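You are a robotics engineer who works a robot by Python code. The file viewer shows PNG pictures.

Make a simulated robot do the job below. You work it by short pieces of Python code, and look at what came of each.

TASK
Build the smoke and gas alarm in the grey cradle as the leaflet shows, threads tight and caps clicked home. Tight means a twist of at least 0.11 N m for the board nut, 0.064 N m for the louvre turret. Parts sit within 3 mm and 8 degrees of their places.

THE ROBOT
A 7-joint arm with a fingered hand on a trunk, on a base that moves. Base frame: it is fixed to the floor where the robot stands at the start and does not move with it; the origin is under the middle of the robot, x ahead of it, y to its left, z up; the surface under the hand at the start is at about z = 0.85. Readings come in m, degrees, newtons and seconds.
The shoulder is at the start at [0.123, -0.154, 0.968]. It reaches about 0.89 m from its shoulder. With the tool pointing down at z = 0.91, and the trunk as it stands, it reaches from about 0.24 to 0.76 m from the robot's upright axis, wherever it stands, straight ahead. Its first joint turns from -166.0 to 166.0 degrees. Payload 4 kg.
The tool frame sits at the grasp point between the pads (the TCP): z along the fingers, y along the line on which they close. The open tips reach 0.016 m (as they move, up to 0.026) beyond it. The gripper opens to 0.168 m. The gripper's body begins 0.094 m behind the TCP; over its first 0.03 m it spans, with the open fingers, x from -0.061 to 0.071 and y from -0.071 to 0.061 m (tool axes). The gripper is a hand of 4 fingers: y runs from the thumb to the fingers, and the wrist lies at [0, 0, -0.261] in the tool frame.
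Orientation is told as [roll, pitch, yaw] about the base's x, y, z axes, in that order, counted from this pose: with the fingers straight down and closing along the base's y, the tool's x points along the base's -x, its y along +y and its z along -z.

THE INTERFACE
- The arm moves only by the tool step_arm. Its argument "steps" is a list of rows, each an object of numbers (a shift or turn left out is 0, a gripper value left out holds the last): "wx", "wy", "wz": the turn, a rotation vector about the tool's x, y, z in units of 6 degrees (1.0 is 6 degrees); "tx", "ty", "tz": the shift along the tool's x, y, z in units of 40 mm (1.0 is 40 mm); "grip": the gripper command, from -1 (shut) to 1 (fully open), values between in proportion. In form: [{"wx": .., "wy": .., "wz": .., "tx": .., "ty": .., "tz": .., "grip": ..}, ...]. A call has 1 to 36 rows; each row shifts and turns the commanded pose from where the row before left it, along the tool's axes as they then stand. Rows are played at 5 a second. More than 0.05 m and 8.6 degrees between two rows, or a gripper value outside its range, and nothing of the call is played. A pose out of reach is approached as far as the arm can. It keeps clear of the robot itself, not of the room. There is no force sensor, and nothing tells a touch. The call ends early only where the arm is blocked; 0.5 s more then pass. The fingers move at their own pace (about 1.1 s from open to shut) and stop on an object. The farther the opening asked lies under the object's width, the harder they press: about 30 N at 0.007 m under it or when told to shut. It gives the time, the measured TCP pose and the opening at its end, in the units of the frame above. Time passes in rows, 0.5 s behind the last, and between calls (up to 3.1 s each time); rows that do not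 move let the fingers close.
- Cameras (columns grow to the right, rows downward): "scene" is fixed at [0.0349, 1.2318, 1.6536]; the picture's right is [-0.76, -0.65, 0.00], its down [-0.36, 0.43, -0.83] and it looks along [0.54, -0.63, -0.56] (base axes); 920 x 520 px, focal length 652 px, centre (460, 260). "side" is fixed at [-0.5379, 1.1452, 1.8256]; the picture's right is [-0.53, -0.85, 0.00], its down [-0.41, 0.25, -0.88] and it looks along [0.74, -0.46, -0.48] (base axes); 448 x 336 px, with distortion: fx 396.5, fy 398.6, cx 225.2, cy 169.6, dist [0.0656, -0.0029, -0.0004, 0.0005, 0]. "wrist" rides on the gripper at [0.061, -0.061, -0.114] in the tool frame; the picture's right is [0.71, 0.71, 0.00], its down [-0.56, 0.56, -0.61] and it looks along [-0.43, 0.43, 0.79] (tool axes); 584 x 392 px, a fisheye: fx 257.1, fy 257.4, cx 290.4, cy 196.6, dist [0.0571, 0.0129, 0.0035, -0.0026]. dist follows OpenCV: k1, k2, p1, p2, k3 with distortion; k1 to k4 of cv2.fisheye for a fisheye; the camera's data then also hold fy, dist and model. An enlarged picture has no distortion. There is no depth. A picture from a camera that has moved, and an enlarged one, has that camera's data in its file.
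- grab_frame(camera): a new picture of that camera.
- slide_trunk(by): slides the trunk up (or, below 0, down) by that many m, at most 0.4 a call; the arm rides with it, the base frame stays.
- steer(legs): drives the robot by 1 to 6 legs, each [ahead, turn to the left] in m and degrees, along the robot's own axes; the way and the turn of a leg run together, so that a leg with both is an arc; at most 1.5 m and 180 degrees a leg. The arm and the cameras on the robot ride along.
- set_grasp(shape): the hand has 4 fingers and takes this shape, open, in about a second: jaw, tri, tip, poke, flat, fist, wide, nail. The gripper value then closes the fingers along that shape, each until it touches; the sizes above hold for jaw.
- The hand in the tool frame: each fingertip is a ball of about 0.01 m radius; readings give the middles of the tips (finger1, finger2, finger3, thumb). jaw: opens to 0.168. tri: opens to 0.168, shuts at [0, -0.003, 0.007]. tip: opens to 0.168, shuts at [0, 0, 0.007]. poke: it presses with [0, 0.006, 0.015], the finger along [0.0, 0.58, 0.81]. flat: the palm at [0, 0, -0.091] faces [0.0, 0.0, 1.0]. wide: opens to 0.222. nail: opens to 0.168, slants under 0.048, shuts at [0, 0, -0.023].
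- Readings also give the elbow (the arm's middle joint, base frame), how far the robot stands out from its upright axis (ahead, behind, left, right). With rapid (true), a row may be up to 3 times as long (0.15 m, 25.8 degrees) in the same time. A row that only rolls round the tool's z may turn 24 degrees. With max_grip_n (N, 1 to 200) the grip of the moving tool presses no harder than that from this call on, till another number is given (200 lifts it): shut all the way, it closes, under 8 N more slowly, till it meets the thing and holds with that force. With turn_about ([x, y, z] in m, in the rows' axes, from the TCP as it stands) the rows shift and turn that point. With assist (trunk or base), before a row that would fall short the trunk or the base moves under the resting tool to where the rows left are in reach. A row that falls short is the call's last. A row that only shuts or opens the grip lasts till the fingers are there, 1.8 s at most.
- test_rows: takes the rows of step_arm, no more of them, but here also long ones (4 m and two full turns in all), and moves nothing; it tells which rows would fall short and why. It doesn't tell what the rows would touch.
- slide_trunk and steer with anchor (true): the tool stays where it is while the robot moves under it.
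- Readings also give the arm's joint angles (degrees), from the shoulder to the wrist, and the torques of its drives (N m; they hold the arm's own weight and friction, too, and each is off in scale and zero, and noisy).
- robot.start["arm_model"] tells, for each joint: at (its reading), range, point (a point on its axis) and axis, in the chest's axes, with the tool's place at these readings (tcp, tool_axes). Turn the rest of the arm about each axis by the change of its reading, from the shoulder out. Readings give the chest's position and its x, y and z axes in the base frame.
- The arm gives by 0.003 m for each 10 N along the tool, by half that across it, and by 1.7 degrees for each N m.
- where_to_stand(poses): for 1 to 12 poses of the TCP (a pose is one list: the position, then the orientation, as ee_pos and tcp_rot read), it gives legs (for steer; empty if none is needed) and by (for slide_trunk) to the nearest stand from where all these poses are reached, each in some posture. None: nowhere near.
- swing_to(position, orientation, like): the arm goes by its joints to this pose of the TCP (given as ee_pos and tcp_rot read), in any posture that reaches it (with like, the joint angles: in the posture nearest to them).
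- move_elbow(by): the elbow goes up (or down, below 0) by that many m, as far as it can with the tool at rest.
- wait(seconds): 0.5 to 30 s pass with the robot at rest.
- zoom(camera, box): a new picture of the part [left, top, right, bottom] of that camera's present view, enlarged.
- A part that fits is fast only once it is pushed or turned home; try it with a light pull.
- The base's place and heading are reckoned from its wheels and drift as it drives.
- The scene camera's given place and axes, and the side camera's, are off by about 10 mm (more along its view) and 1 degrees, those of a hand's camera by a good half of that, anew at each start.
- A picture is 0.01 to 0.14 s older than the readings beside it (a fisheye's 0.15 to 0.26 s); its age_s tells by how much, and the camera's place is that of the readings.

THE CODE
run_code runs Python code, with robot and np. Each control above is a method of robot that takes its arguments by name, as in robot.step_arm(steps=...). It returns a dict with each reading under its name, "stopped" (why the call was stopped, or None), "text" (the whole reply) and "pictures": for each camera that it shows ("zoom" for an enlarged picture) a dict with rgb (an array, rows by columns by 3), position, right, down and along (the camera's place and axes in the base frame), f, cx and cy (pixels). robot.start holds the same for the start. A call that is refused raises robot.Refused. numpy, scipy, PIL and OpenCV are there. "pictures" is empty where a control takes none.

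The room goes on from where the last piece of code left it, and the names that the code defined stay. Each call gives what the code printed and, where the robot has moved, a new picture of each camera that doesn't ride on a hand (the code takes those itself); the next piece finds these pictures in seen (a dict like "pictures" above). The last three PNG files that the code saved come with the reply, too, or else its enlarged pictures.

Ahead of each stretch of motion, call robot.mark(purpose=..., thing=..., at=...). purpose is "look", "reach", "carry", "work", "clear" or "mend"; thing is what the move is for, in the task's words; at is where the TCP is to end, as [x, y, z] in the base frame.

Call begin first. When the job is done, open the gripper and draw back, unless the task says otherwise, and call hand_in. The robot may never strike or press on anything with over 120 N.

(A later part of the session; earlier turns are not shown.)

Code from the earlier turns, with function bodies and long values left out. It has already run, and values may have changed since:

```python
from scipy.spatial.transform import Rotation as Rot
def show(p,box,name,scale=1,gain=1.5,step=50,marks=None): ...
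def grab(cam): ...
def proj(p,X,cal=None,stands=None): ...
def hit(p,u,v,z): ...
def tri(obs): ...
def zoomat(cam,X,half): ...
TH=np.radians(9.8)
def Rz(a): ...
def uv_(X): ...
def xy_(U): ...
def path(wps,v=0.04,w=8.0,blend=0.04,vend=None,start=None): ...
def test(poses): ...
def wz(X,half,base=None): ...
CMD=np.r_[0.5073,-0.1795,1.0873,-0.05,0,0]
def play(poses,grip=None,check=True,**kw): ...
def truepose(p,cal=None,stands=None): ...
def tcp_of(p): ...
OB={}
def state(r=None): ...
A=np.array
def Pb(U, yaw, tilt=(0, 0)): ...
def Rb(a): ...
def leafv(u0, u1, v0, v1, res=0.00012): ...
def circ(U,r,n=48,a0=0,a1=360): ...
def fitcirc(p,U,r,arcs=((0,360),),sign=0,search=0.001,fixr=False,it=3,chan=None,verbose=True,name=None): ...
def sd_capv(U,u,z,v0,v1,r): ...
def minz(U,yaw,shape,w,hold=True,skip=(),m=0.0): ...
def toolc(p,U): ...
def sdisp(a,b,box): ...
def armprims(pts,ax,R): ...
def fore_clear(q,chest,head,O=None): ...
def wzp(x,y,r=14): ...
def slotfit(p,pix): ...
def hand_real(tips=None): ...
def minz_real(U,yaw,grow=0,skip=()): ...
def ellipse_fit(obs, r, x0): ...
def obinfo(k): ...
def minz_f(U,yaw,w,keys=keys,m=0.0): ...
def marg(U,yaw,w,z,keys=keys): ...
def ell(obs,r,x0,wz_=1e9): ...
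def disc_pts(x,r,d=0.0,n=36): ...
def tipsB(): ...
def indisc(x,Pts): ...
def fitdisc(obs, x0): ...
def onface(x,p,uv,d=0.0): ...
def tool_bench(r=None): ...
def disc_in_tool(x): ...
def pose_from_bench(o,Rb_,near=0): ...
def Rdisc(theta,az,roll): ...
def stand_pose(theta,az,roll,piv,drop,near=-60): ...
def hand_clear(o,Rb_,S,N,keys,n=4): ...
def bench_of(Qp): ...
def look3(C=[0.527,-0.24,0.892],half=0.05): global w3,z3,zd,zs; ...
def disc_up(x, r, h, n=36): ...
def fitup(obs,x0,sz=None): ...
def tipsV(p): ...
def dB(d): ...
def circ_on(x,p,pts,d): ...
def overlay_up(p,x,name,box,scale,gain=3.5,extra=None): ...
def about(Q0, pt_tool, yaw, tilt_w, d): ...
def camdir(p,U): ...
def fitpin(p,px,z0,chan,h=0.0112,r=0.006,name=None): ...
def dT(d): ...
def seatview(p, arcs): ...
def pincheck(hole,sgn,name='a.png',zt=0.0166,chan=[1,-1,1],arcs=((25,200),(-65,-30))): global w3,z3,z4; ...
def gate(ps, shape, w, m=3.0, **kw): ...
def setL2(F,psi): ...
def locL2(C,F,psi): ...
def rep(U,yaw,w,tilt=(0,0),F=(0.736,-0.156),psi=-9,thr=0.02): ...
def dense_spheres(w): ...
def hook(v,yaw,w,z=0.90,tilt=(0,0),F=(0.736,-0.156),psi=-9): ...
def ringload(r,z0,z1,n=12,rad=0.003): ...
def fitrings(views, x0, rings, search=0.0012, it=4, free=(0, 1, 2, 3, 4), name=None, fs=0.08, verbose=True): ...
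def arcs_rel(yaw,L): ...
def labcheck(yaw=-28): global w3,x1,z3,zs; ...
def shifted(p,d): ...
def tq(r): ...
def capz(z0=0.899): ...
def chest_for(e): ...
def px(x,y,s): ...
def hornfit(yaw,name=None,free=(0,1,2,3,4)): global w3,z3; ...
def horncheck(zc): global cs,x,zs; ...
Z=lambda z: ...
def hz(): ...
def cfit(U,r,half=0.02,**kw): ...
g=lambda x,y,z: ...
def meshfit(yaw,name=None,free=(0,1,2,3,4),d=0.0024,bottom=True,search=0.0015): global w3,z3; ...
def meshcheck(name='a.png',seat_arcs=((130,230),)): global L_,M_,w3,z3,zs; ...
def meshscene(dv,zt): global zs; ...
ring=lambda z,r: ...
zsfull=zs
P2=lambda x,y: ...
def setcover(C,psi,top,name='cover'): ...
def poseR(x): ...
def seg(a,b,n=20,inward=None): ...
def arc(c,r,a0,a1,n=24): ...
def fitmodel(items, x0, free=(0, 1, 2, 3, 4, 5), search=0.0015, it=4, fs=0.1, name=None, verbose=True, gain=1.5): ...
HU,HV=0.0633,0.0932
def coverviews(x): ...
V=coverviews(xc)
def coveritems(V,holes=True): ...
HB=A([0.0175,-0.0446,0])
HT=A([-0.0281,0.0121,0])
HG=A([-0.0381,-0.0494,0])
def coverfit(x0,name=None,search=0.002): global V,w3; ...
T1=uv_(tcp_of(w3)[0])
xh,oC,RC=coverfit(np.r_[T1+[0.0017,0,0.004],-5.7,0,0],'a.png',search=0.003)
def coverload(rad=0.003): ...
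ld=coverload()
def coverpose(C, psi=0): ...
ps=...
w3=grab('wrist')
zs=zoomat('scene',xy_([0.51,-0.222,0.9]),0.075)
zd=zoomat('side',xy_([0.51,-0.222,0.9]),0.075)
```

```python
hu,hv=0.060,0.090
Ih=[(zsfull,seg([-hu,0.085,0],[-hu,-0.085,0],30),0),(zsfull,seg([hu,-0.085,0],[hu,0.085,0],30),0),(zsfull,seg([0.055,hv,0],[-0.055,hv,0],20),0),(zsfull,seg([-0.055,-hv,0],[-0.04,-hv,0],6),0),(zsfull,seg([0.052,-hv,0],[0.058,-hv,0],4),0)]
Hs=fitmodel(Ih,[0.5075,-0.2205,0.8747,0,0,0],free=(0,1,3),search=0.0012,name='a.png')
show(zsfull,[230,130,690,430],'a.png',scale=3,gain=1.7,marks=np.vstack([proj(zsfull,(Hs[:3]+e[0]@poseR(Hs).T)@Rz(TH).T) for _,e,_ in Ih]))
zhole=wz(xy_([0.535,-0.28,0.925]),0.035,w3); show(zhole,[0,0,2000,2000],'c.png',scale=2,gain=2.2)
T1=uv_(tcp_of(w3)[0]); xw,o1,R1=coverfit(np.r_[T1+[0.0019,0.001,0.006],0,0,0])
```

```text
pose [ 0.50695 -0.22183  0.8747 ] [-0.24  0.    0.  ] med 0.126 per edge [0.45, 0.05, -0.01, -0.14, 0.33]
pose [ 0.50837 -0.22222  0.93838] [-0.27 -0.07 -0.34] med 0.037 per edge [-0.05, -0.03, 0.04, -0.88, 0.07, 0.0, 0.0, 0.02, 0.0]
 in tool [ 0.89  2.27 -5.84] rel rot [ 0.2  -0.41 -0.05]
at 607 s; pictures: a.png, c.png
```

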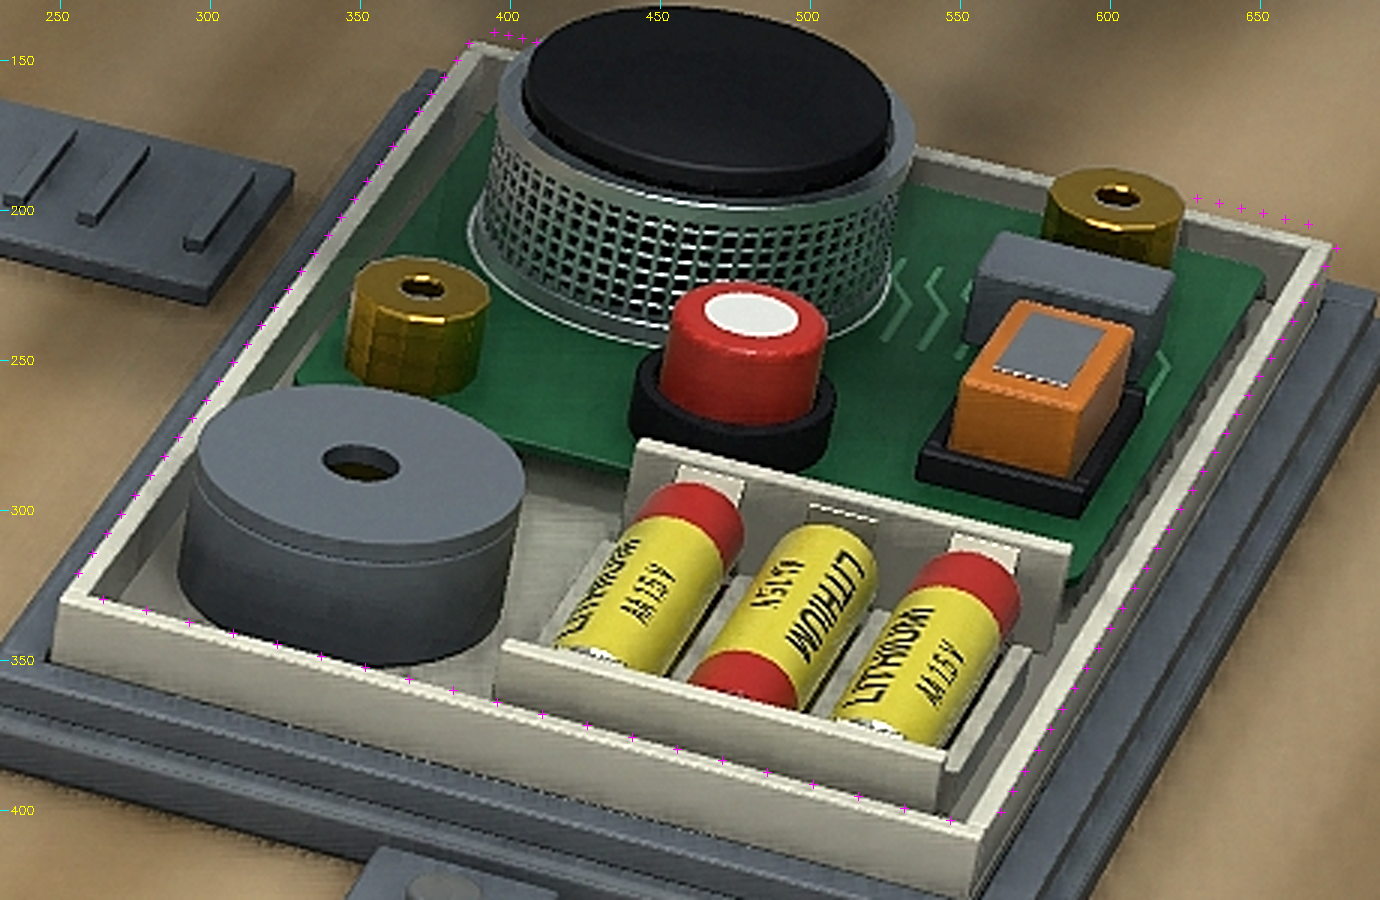

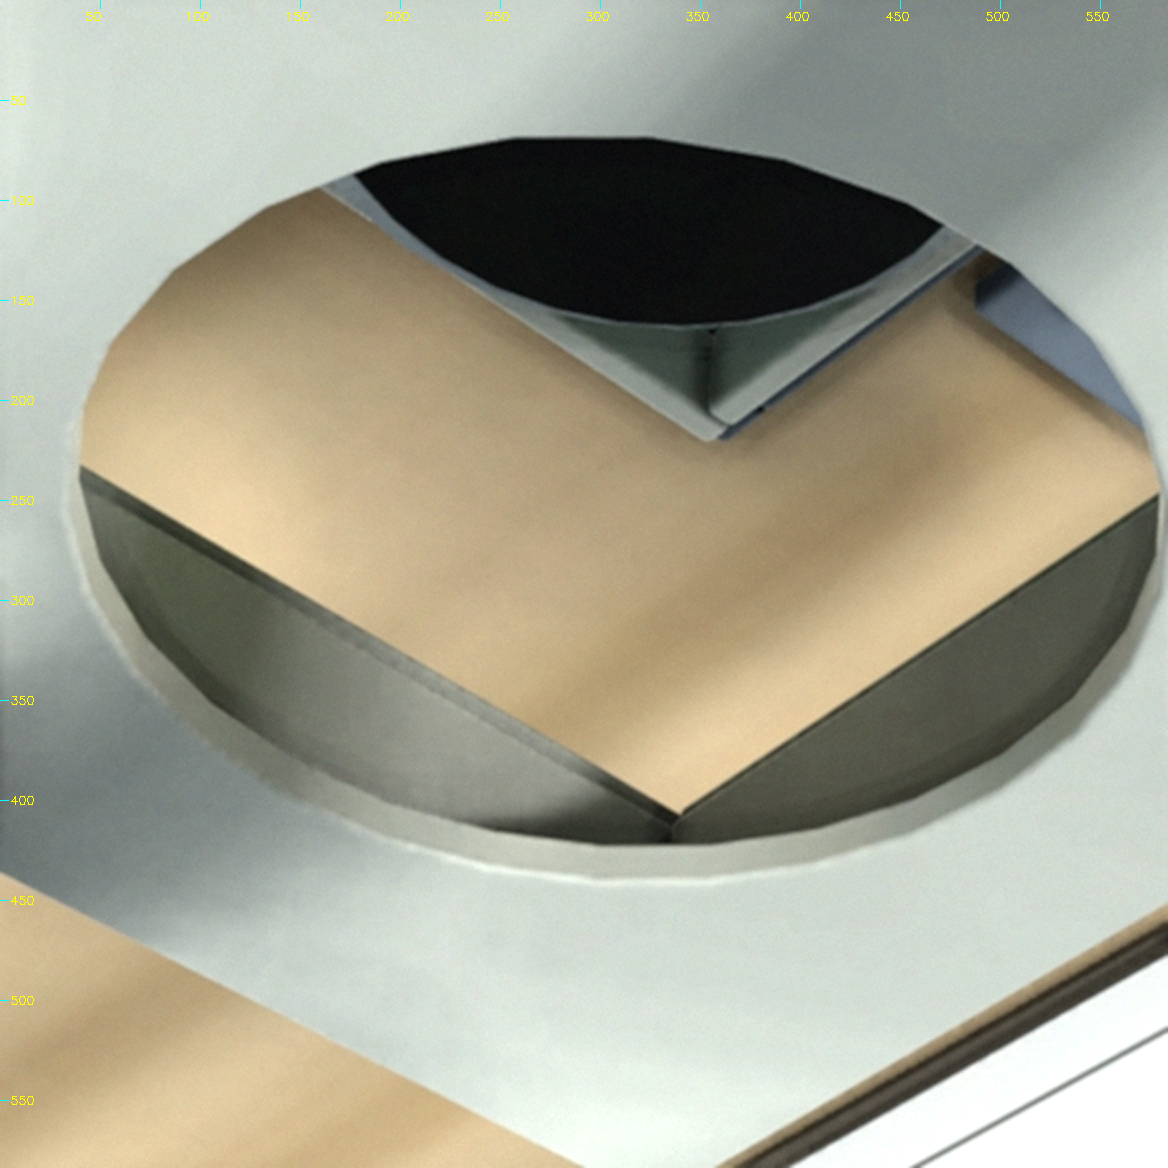

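```python
def overlay(p,x,I,box,name,scale,gain=1.7):
    return show(p,box,name,scale=scale,gain=gain,marks=np.vstack([proj(p,(x[:3]+e[0][::2]@poseR(x).T)@Rz(TH).T) for pp,e,*_ in I if pp is p]))
Ih=[(zsfull,seg([-hu,0.085,0],[-hu,-0.085,0],30),-1),(zsfull,seg([hu,-0.085,0],[hu,0.085,0],30),-1),(zsfull,seg([0.055,hv,0],[-0.055,hv,0],20),-1),(zsfull,seg([-0.055,-hv,0],[-0.04,-hv,0],8),-1),(zsfull,seg([0.054,-hv,0],[0.058,-hv,0],4),-1)]
Hs=fitmodel(Ih,[0.5072,-0.2195,0.8747,0,0,0],free=(0,1,3),search=0.001)
overlay(zsfull,Hs,Ih,[230,130,690,430],'a.png',3)
CH=0.0298
Ic=[(zs,seg([0.06,HV,-CH],[-0.06,HV,-CH],24),-1),(zs,seg([-HU,0.09,-CH],[-HU,0.02,-CH],16),-1),(zs,seg([HU,-0.09,0],[HU,-0.025,0],16),-1,(0,0,1)),(zs,seg([HU,0.01,0],[HU,0.09,0],16),-1,(0,0,1)),(zs,seg([0.058,-HV,0],[0.035,-HV,0],8)[::1] if False else seg([0.035,-HV,0],[0.058,-HV,0],8),-1,(0,0,1)),(zs,seg([-0.055,-HV,0],[-0.02,-HV,0],10),-1,(0,0,1)),
    (zs,(seg([HU,HV,-0.027],[HU,HV,-0.004],8)),0),(zs,(seg([-HU,HV,-0.027],[-HU,HV,-0.004],8)),0)]
Cs=fitmodel(Ic,[0.508,-0.2205,0.938,-0.2,0,0],free=(0,1,2,3),search=0.003,it=6)
overlay(zs,Cs,Ic,[220,30,720,430],'b.png',2.8)
print('cover - housing',((Cs-Hs)[:3]*1000).round(2),(Cs-Hs)[3].round(2))
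```

```text
pose [ 0.50732 -0.21845  0.8747 ] [-0.21  0.    0.  ] med 0.143 per edge [0.07, 0.4, 0.04, 0.25, 0.34]
pose [ 0.50701 -0.2198   0.93839] [-0.18  0.    0.  ] med 0.073 per edge [0.01, 0.0, -0.04, 0.06, -0.59, -0.5, 0.02, 0.15]
cover - housing [-0.31 -1.35 63.69] 0.04
at 607 s; pictures: a.png, b.png
```

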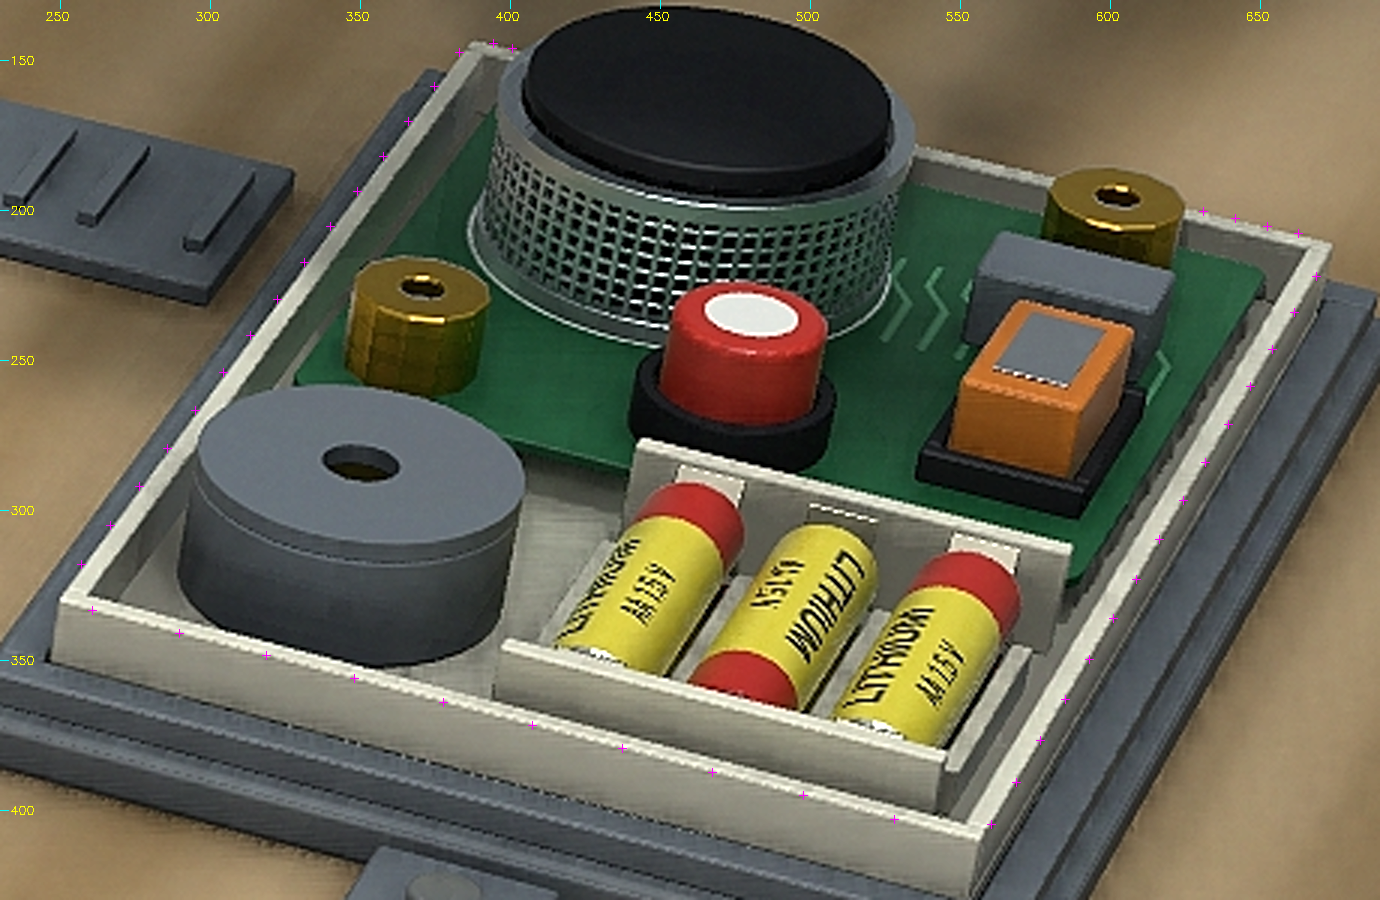

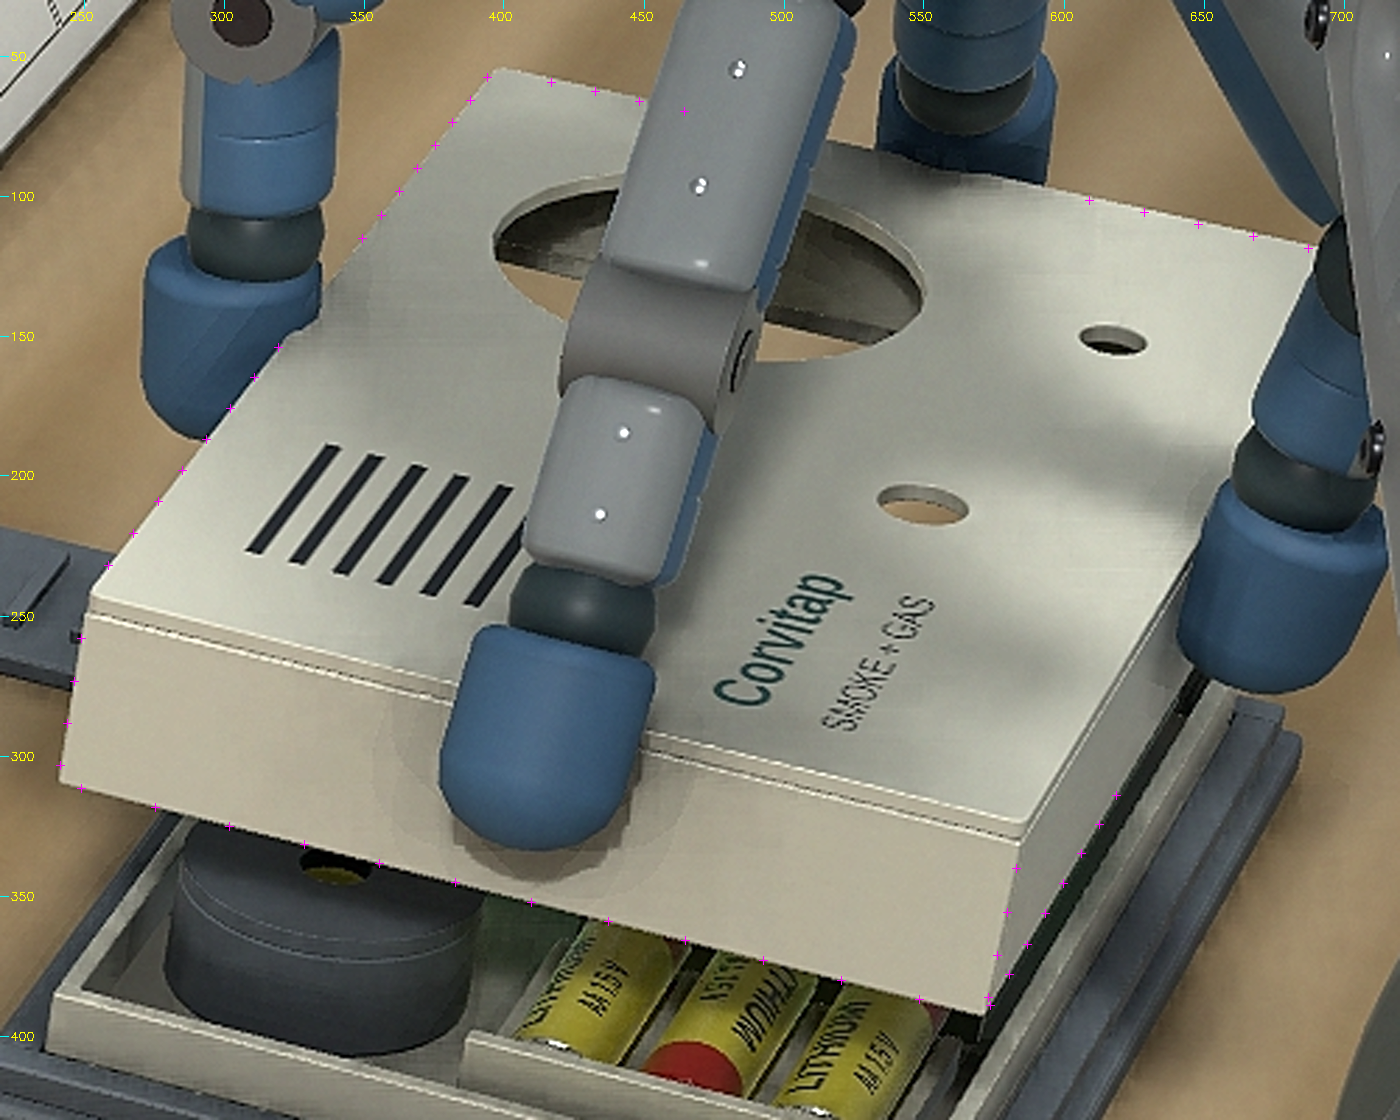

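```python
import inspect
print(len(Ih),len(Ic))
for it in Ih: print('h',it[0].get('cam'),it[1][0][0].round(4),it[1][0][-1].round(4),it[2:])
for it in Ic: print('c',it[0].get('cam'),it[1][0][0].round(4),it[1][0][-1].round(4),it[2:])
w=grab('wrist'); s=grab('scene')
show(w,[0,0,584,392],'a.png',scale=2,gain=1.2)
show(s,[0,0,920,520],'b.png',scale=1.3,gain=1.3)
show(zhole,[0,0,2000,2000],'c.png',scale=2,gain=1.5)
```

```text
5 8
h scene [-0.06   0.085  0.   ] [-0.06  -0.085  0.   ] (-1,)
h scene [ 0.06  -0.085  0.   ] [0.06  0.085 0.   ] (-1,)
h scene [0.055 0.09  0.   ] [-0.055  0.09   0.   ] (-1,)
h scene [-0.055 -0.09   0.   ] [-0.04 -0.09  0.  ] (-1,)
h scene [ 0.054 -0.09   0.   ] [ 0.058 -0.09   0.   ] (-1,)
c scene [ 0.06    0.0932 -0.0298] [-0.06    0.0932 -0.0298] (-1,)
c scene [-0.0633  0.09   -0.0298] [-0.0633  0.02   -0.0298] (-1,)
c scene [ 0.0633 -0.09    0.    ] [ 0.0633 -0.025   0.    ] (-1, (0, 0, 1))
c scene [0.0633 0.01   0.    ] [0.0633 0.09   0.    ] (-1, (0, 0, 1))
c scene [ 0.035  -0.0932  0.    ] [ 0.058  -0.0932  0.    ] (-1, (0, 0, 1))
c scene [-0.055  -0.0932  0.    ] [-0.02   -0.0932  0.    ] (-1, (0, 0, 1))
c scene [ 0.0633  0.0932 -0.027 ] [ 0.0633  0.0932 -0.004 ] (0,)
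c scene [-0.0633  0.0932 -0.027 ] [-0.0633  0.0932 -0.004 ] (0,)
at 607 s; pictures: a.png, b.png, c.png
```

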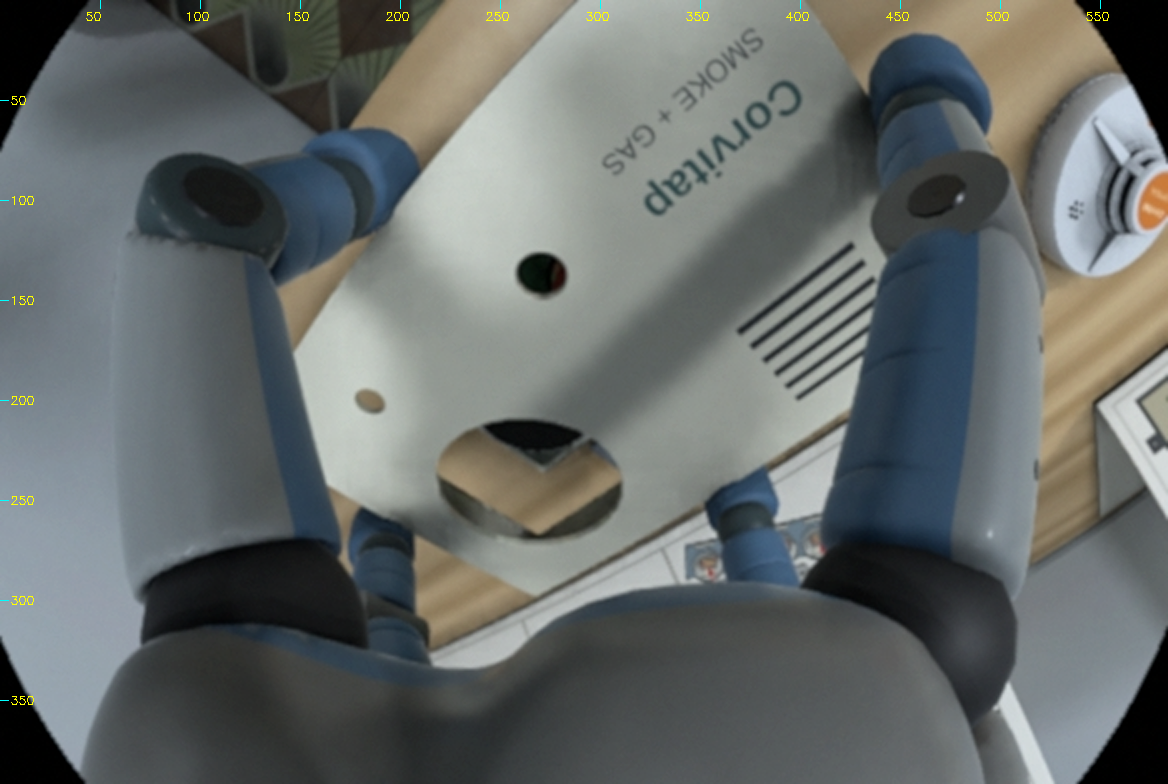

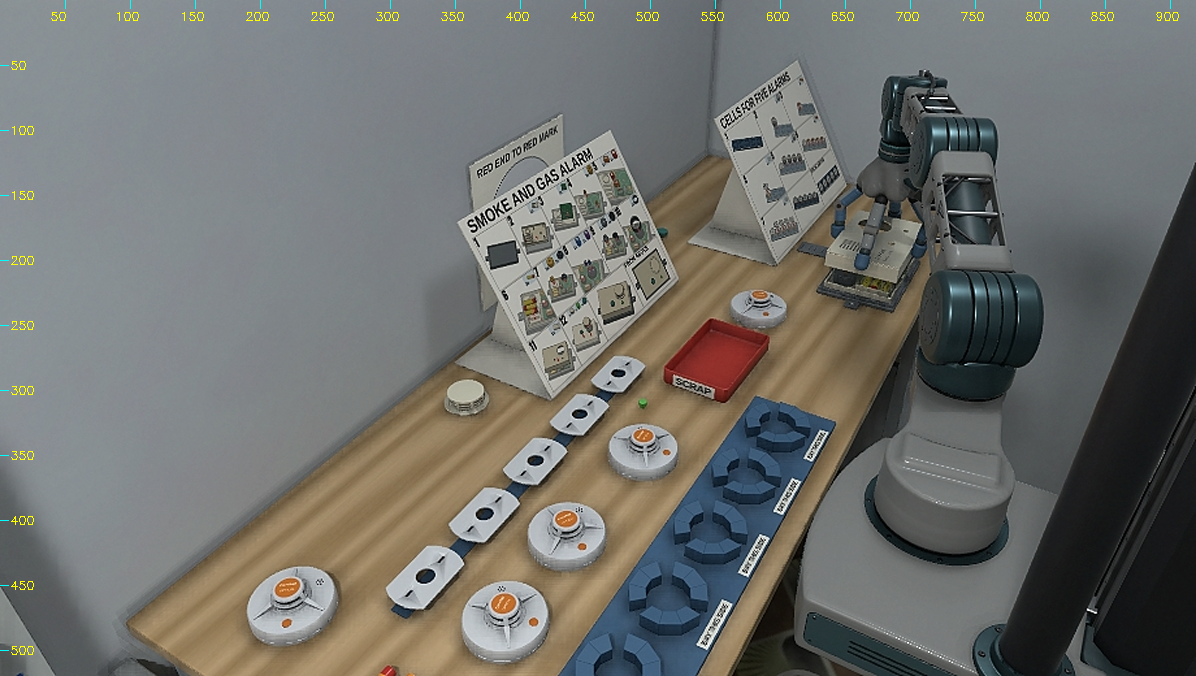

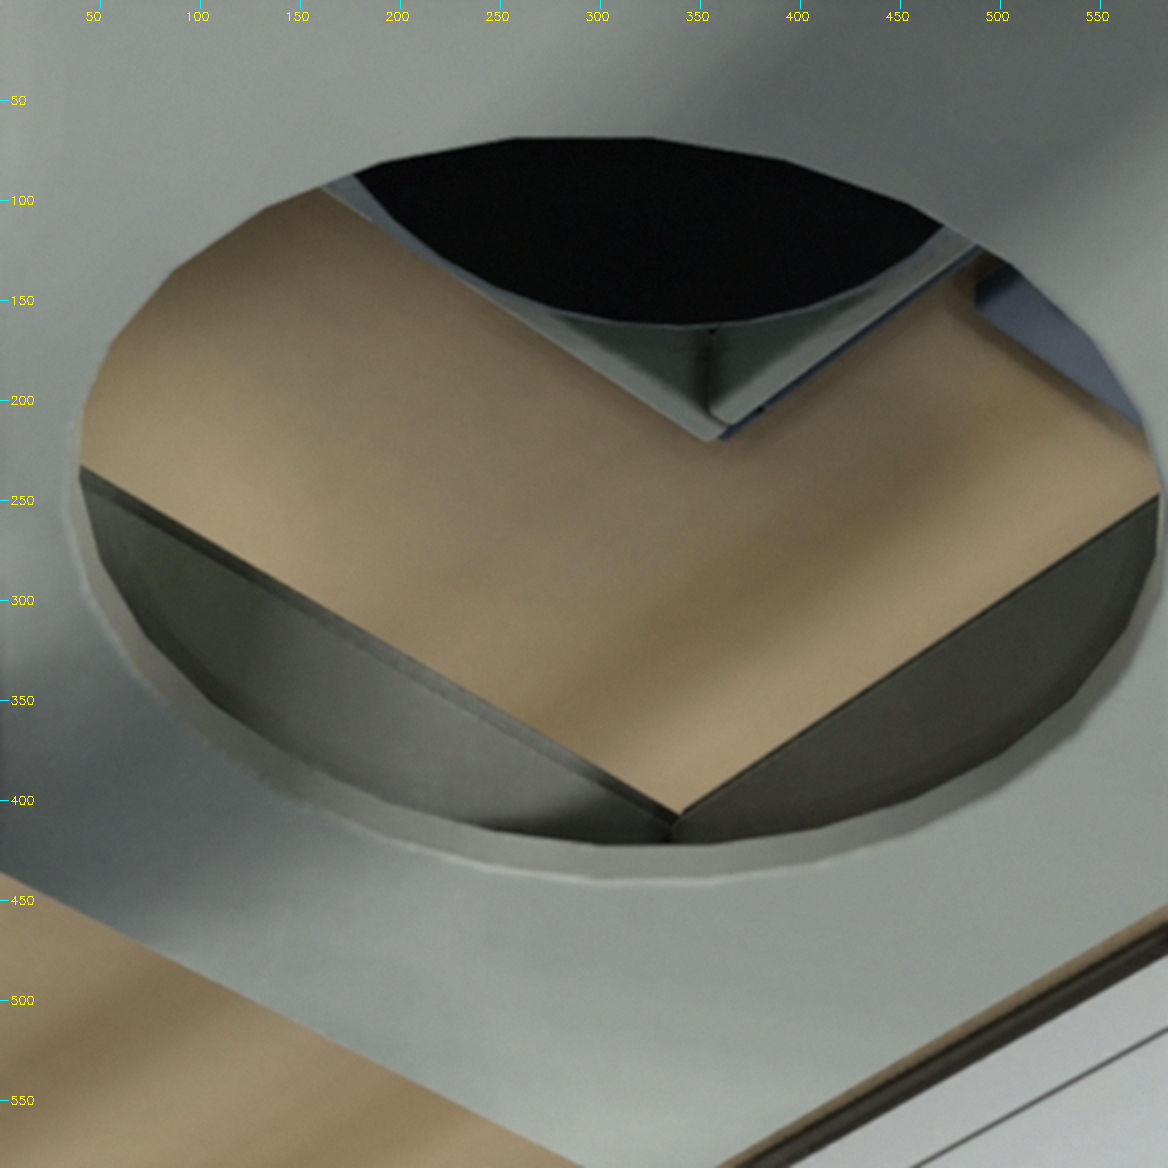

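```python
for z in (0.8737,0.8747,0.8757):
    print('housing corner',z,uv_(hit(zhole,*px(710,442,2),z)).round(5))
print('cover inner corner',uv_(hit(zhole,*px(680,815,2),0.93838-0.0298)).round(5))
for P in ((325,185),(500,305),(710,442),(850,338),(975,243)): print(P,uv_(hit(zhole,*px(*P,2),0.8747)).round(5))
for P in ((85,467),(400,650),(680,815),(900,665),(1155,495)): print(P,uv_(hit(zhole,*px(*P,2),0.9086)).round(5))
print(xw, xw[:3]+poseR(xw)@A([HU,-HV,-CH]))
# labyrinth cap rim as a second landmark
print(uv_(truepose(zhole)[0]))
pts=A([uv_(hit(zhole,*px(*P,2),0.8978))[:2] for P in ((357,177),(440,258),(560,308),(680,326),(800,312),(880,277),(943,228))])
def cf(P):
    M=np.c_[2*P,np.ones(len(P))]; s=np.linalg.lstsq(M,(P**2).sum(1),rcond=None)[0]; return s[:2],np.sqrt(s[2]+s[0]**2+s[1]**2)
print(cf(pts))
```

```text
housing corner 0.8737 [ 0.56745 -0.31087  0.8737 ]
housing corner 0.8747 [ 0.56678 -0.31004  0.8747 ]
housing corner 0.8757 [ 0.56611 -0.30921  0.8757 ]
cover inner corner [ 0.56994 -0.31431  0.90858]
(325, 185) [ 0.52568 -0.3095   0.8747 ]
(500, 305) [ 0.54382 -0.31001  0.8747 ]
(710, 442) [ 0.56678 -0.31004  0.8747 ]
(850, 338) [ 0.56678 -0.29286  0.8747 ]
(975, 243) [ 0.56661 -0.27821  0.8747 ]
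(85, 467) [ 0.51503 -0.31371  0.9086 ]
(400, 650) [ 0.54245 -0.31389  0.9086 ]
(680, 815) [ 0.56992 -0.31429  0.9086 ]
(900, 665) [ 0.56961 -0.28981  0.9086 ]
(1155, 495) [ 0.56958 -0.26449  0.9086 ]
[ 0.50836935 -0.22222058  0.93837518 -0.26966635 -0.07399615 -0.33669534] [ 0.57126691 -0.31589115  0.90920515]
[ 0.45124142 -0.16798297  1.046666  ]
(array([ 0.52574391, -0.26710089]), np.float64(0.023103798585837387))
at 607 s; pictures: none, as the robot has not moved
```

```python
print(list(OB.keys()))
Q=CMD+dB([0,0.0005,-0.030])
ps=path([Q],v=0.012); print(len(ps))
try: gate(ps,'tip',0.121,m=2.0)
except Exception as e: print(e)
```

```text
['A1', 'A1t', 'A2', 'A2t', 'A3', 'A3t', 'A4', 'A4t', 'A5', 'A5t', 'trayL', 'trayR', 'trayN', 'trayF', 'trayB', 'jig', 'ring0', 'ring1', 'ring2', 'ring3', 'ring4', 'brk', 'L1', 'L2', 'L1s', 'L2s', 'L1f', 'L2f', 'back', 'right', 'rack', 'cradle', 'green', 'turret', 'teal', 'wallN', 'wallF', 'wallL', 'wallR', 'bayL', 'bayR', 'ribs', 'floor', 'pring', 'board', 'relay', 'rsock', 'csock', 'nut2', 'nut1', 'orangeS', 'redS', 'C1', 'C2s', 'C3s', 'piezoS', 'flange', 'boss', 'purpleS', 'purpleT', 'blueS', 'blueT', 'labS', 'hornS', 'meshS']
5
clearance [(11.2, 'wallF', 'f29', 19), (12.2, 'nut1', 'f29', 19), (13.0, 'wallN', 'th9', 19)]
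at 607 s; pictures: none, as the robot has not moved
```

```python
robot.mark(purpose='carry',thing='cover',at=[float(a) for a in xy_([0.5075,-0.222,0.9])])
r=play(ps+[ps[-1]]); print(r['text'][:900])
x1,o1,R1=coverfit(xw+A([0,0.0005,-0.030,0,0,0]),name='a.png')
zh=wz(xy_(x1[:3]+A([0.0175,-0.0446,0])),0.036,w3); show(zh,[0,0,2000,2000],'b.png',scale=2,gain=1.6)
zs=zoomat('scene',xy_([0.5075,-0.222,0.885]),0.10); show(zs,[0,0,2000,2000],'c.png',scale=1.5,gain=1.6)
```

```text
t 608.3 stopped None ee [0.5266, -0.1526, 0.9002] [0.1, -0.1, -83.3] w 0.1208 
 q [84.0, -19.9, 59.5, 46.1, -0.6, 74.3, -64.0] tau [0.75, -0.24, -19.02, -6.25, 0.05, -0.09, -0.02] chest [0.1479, 0.4507, 1.1012]
 meas-cmd mm [ 1.2  0.3 -0.9] deg [-0.17 -0.09 -0.11]
time_s: 608.3
ee_pos: [0.5266, -0.1526, 0.9002]
tcp_rot: [0.1, -0.1, -83.3]
grip_width: 0.1208
shape: tip
fingertips: [[0.1068, 0.0001, 0.001], [0.0007, 0.0718, 0.007], [-0.1048, -0.0004, 0.0011], [-0.0003, -0.0685, 0.0069]]
joint angles: [84.0, -19.9, 59.5, 46.1, -0.6, 74.3, -64.0]
joint torques: [0.75, -0.24, -19.02, -6.25, 0.05, -0.09, -0.02]
elbow: [0.3701, 0.0879, 1.2052]
joints allow a turn about the tool's z of: [240.0, -110.0]
trunk travel left (down, up): [-0.587, 0.003]
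robot x, y, heading: [0.1479, 0.4504, 6.2]
stands out: [0.406, 0.255, 0.267, 0.758]
chest position: [0.1479, 0.4507, 1.1012]
chest axes: [[0.9941, 0.108, 0.0], [-0.108, 0.9941, 0.0002], [0.0, -0.0002, 1.0]]
pose [ 0.50898 -0.22218  0.90623] [-0.08  0.12 -0.49] med 0.037 per edge [-0.07, -0.0, 0.06, -0.02, 0.13, 0.03, 0.0, 0.04, -0.0]
 in tool [ 0.9   2.26 -5.91] rel rot [ 0.25 -0.42 -0.08]
at 608 s; pictures: scene, side, a.png, b.png, c.png
```

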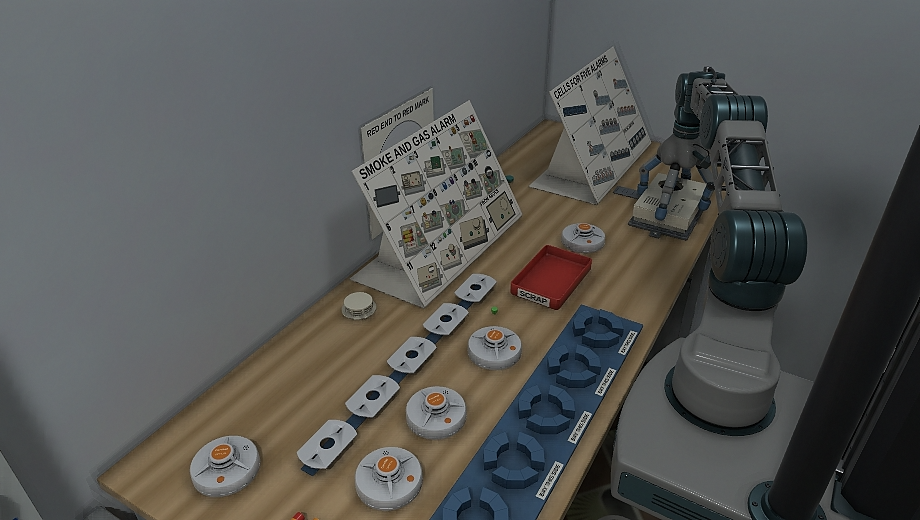

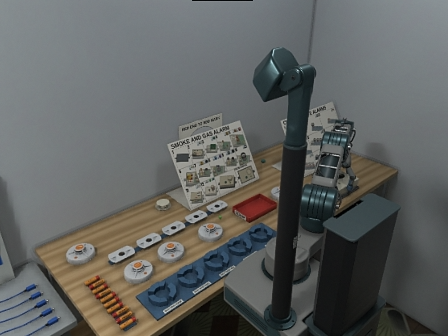

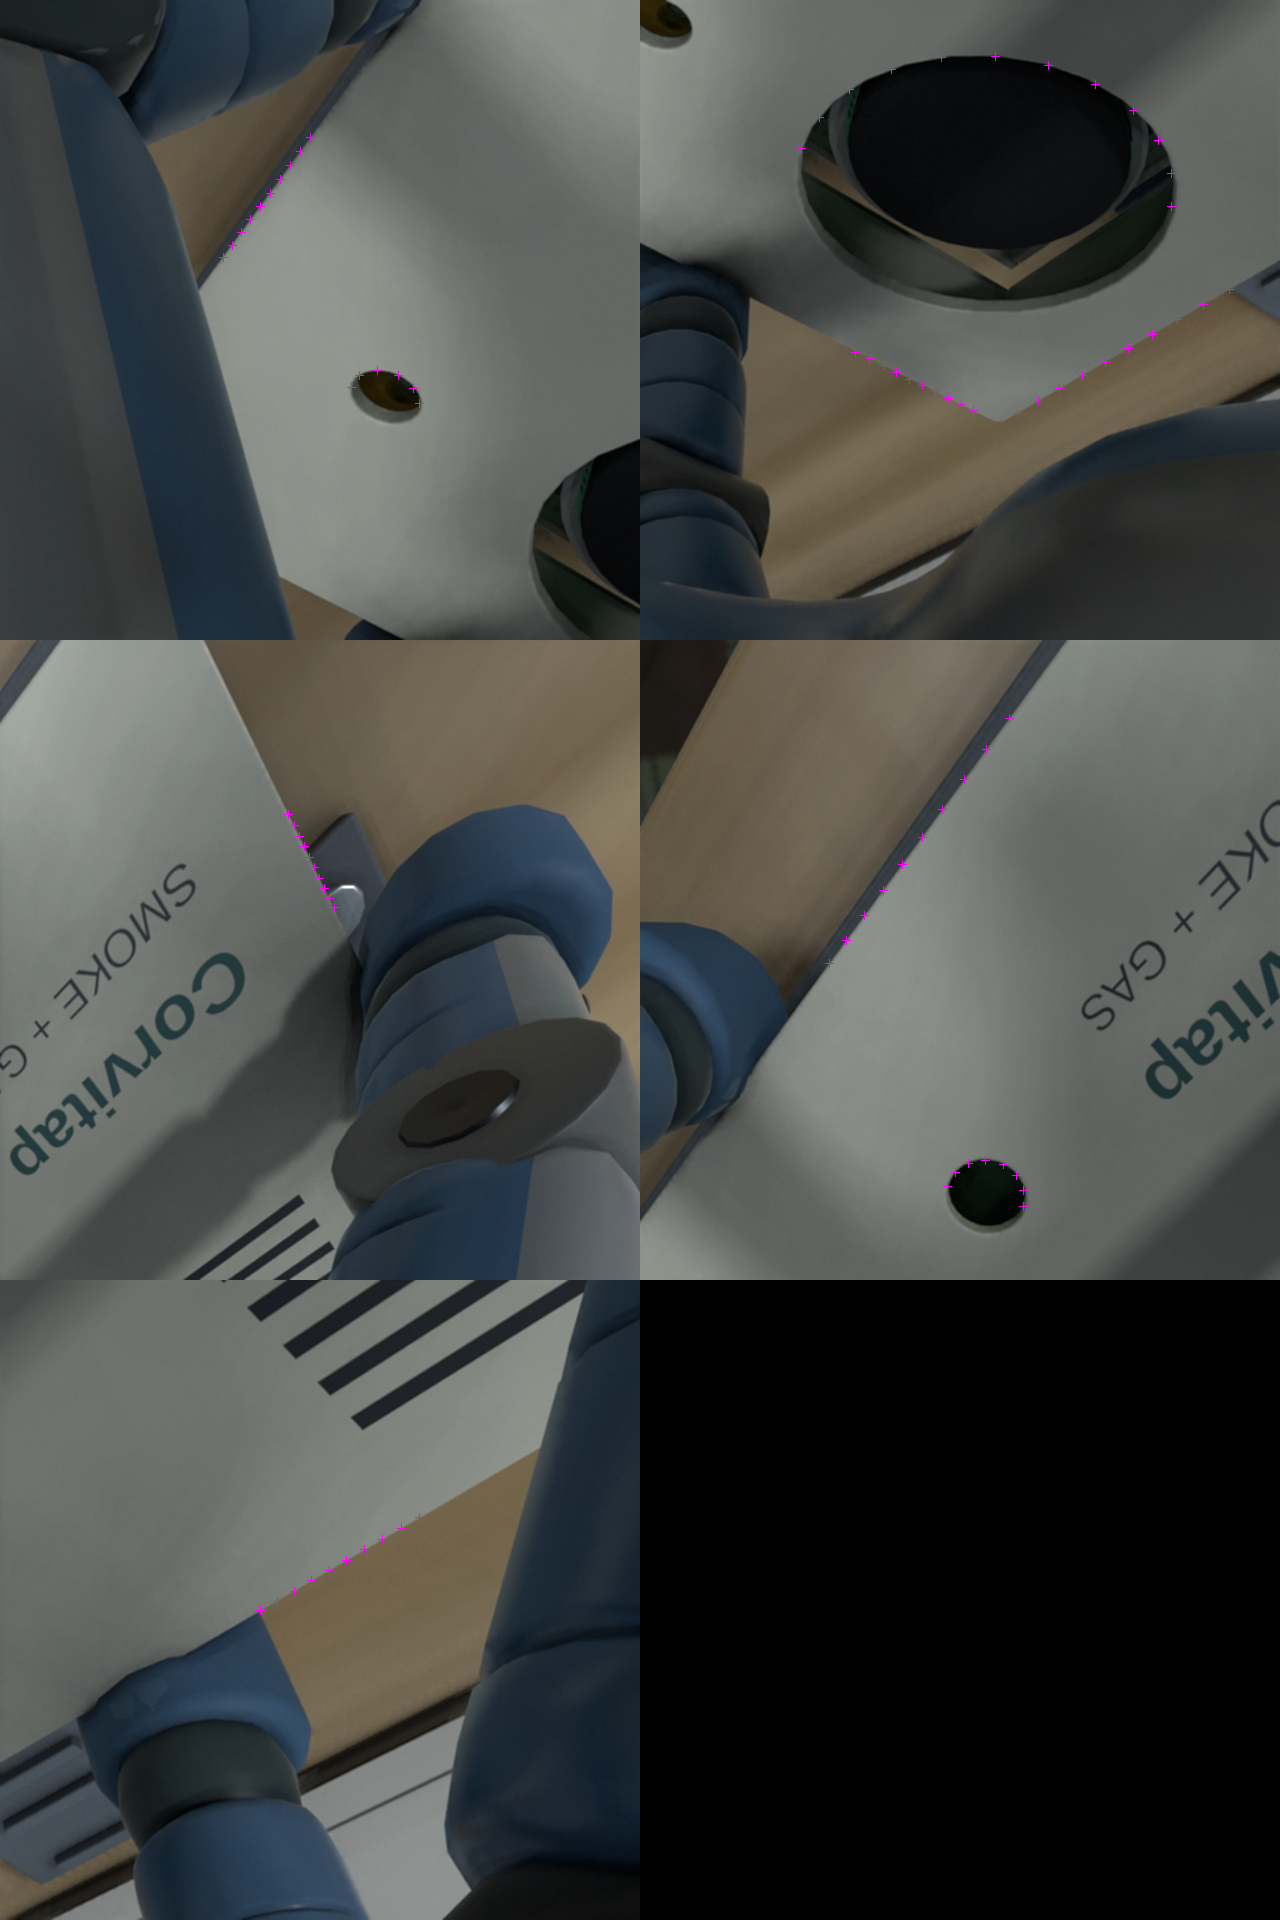

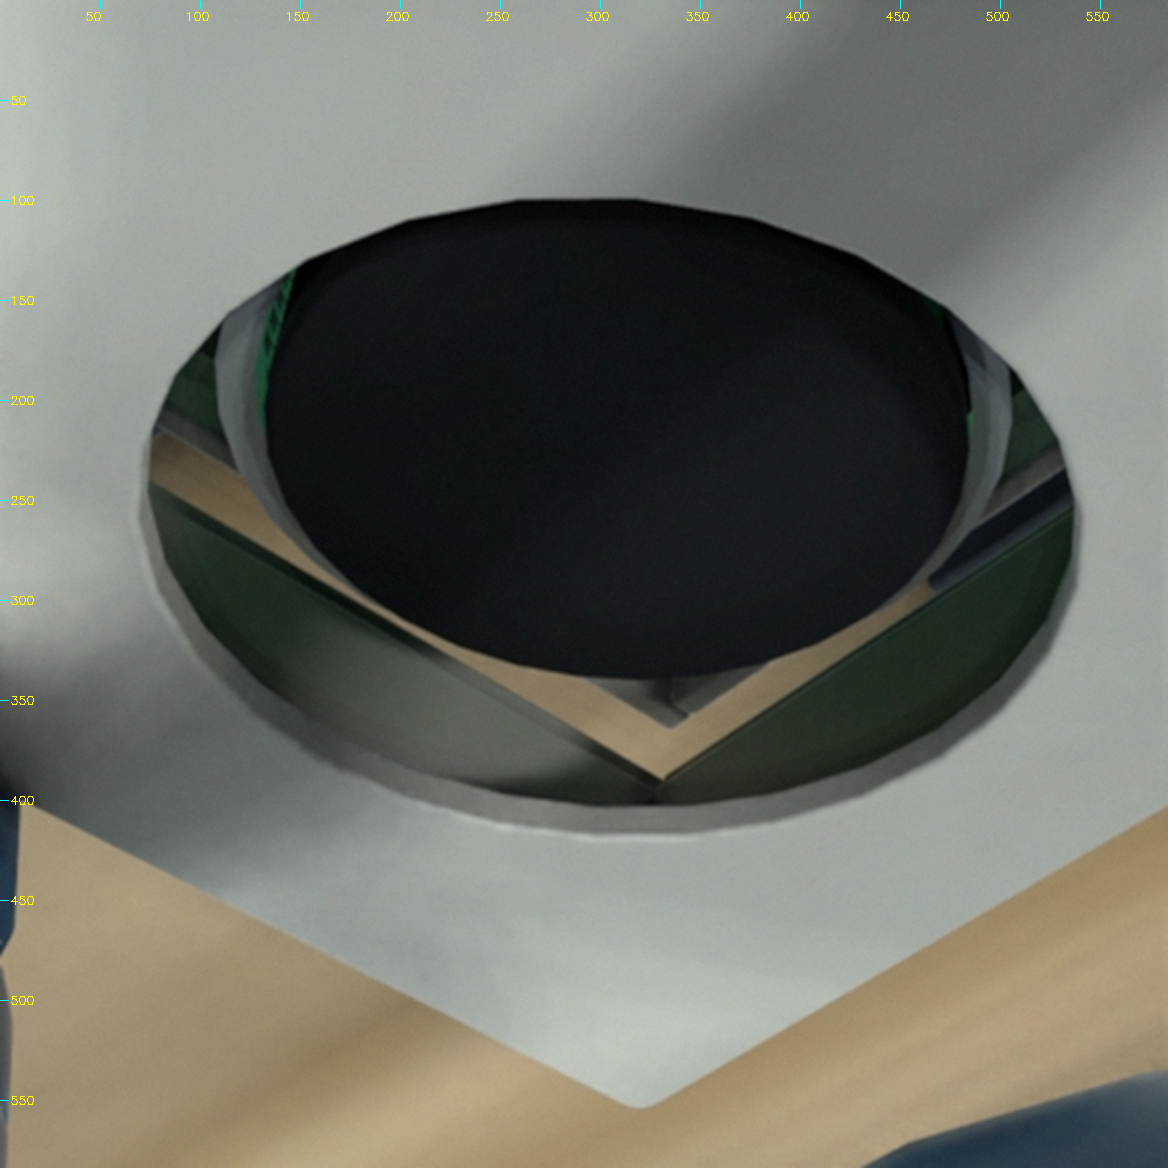

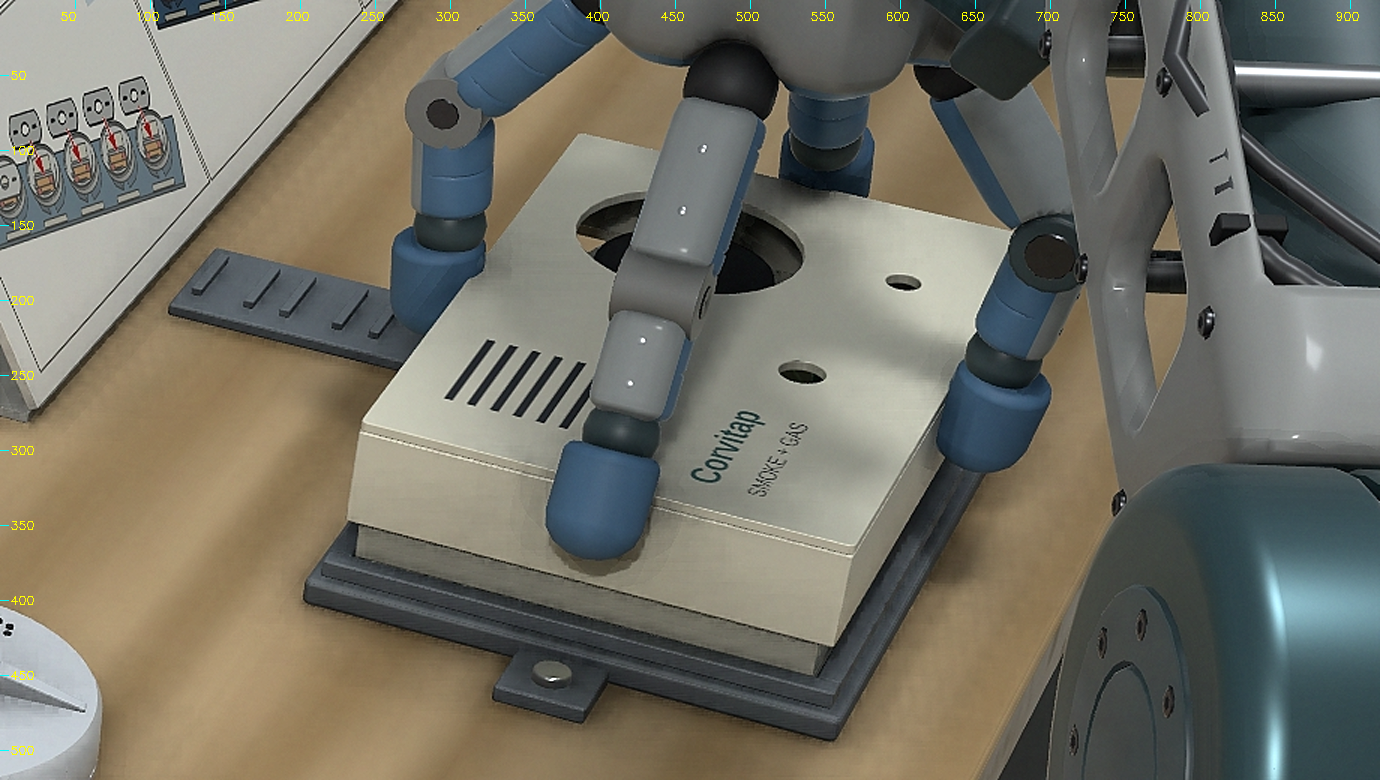

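```python
for z in (0.8727,0.8747):
    print('housing corner',z,uv_(hit(zh,*px(672,728,2),z)).round(5),uv_(hit(zh,*px(160,430,2),z)).round(5),uv_(hit(zh,*px(768,662,2),z)).round(5))
zb=x1[2]-CH; cb=x1[:3]+poseR(x1)@A([HU,-HV,-CH]); print('cover outer bottom corner',cb.round(5))
print('cover inner corner',uv_(hit(zh,*px(663,779,2),cb[2])).round(5),uv_(hit(zh,*px(152,482,2),cb[2])).round(5),uv_(hit(zh,*px(1070,513,2),cb[2])).round(5))
print('triang housing corner',[uv_(a) if i==0 else a for i,a in enumerate(tri([(zh,px(672,728,2)),(zhole,px(710,442,2))]))])
pts=A([uv_(hit(zh,*px(*P,2),0.8978))[:2] for P in ((268,430),(290,520),(370,595),(520,661),(650,680),(780,660),(900,604),(965,490))]); print(cf(pts))
print(Hs,Cs)
Ic2=[(zs,seg([0.06,HV,-CH],[-0.06,HV,-CH]),-1),(zs,seg([-HU,0.09,-CH],[-HU,0.035,-CH]),-1),(zs,seg([HU,-0.09,0],[HU,-0.03,0]),-1,(0,0,1)),(zs,seg([HU,0.01,0],[HU,0.09,0]),-1,(0,0,1)),
     (zs,seg([0.035,-HV,0],[0.058,-HV,0]),-1,(0,0,1)),(zs,seg([-0.055,-HV,0],[-0.02,-HV,0]),-1,(0,0,1)),(zs,seg([HU,HV,-0.027],[HU,HV,-0.004]),0),(zs,seg([-HU,HV,-0.027],[-HU,HV,-0.004]),0),
     (zs,seg([0.06,HV,0],[0.015,HV,0]),0),(zs,seg([-0.02,HV,0],[-0.06,HV,0]),0)]
x0=A(Cs,float)+A([0,0.0005,-0.030,0,0,0])
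for fr in ((0,1,2,3),(0,1,2,3,4,5)):
    c1=fitmodel(Ic2[:8],x0,free=fr,search=0.002)
overlay(zs,c1,Ic2,[200,60,720,480],'a.png',2.6)
```

```text
housing corner 0.8727 [ 0.56939 -0.31188  0.8727 ] [ 0.51457 -0.31239  0.8727 ] [ 0.56923 -0.29913  0.8727 ]
housing corner 0.8747 [ 0.56773 -0.30985  0.8747 ] [ 0.51369 -0.31035  0.8747 ] [ 0.56758 -0.29728  0.8747 ]
cover outer bottom corner [ 0.57209 -0.31572  0.8771 ]
cover inner corner [ 0.56999 -0.31335  0.8771 ] [ 0.51559 -0.31326  0.8771 ] [ 0.57014 -0.26449  0.8771 ]
triang housing corner [array([ 0.56583824, -0.30820221,  0.87659373]), [np.float64(0.43), np.float64(0.43)]]
(array([ 0.52678183, -0.26698513]), np.float64(0.02357190917317987))
[ 0.50732406 -0.21845368  0.8747     -0.21379201  0.          0.        ] [ 0.50701214 -0.21980135  0.93838787 -0.17872505  0.          0.        ]
pose [ 0.50604 -0.21728  0.90856] [-0.3  0.   0. ] med 0.111 per edge [-0.7, 0.0, -0.02, 0.26, -0.03, -0.05, 0.0, 0.37]
pose [ 0.50665 -0.2195   0.90695] [-0.33  0.06 -0.36] med 0.073 per edge [0.03, -0.11, -0.03, 0.02, -0.0, -0.0, -0.0, 0.11]
at 608 s; pictures: a.png
```

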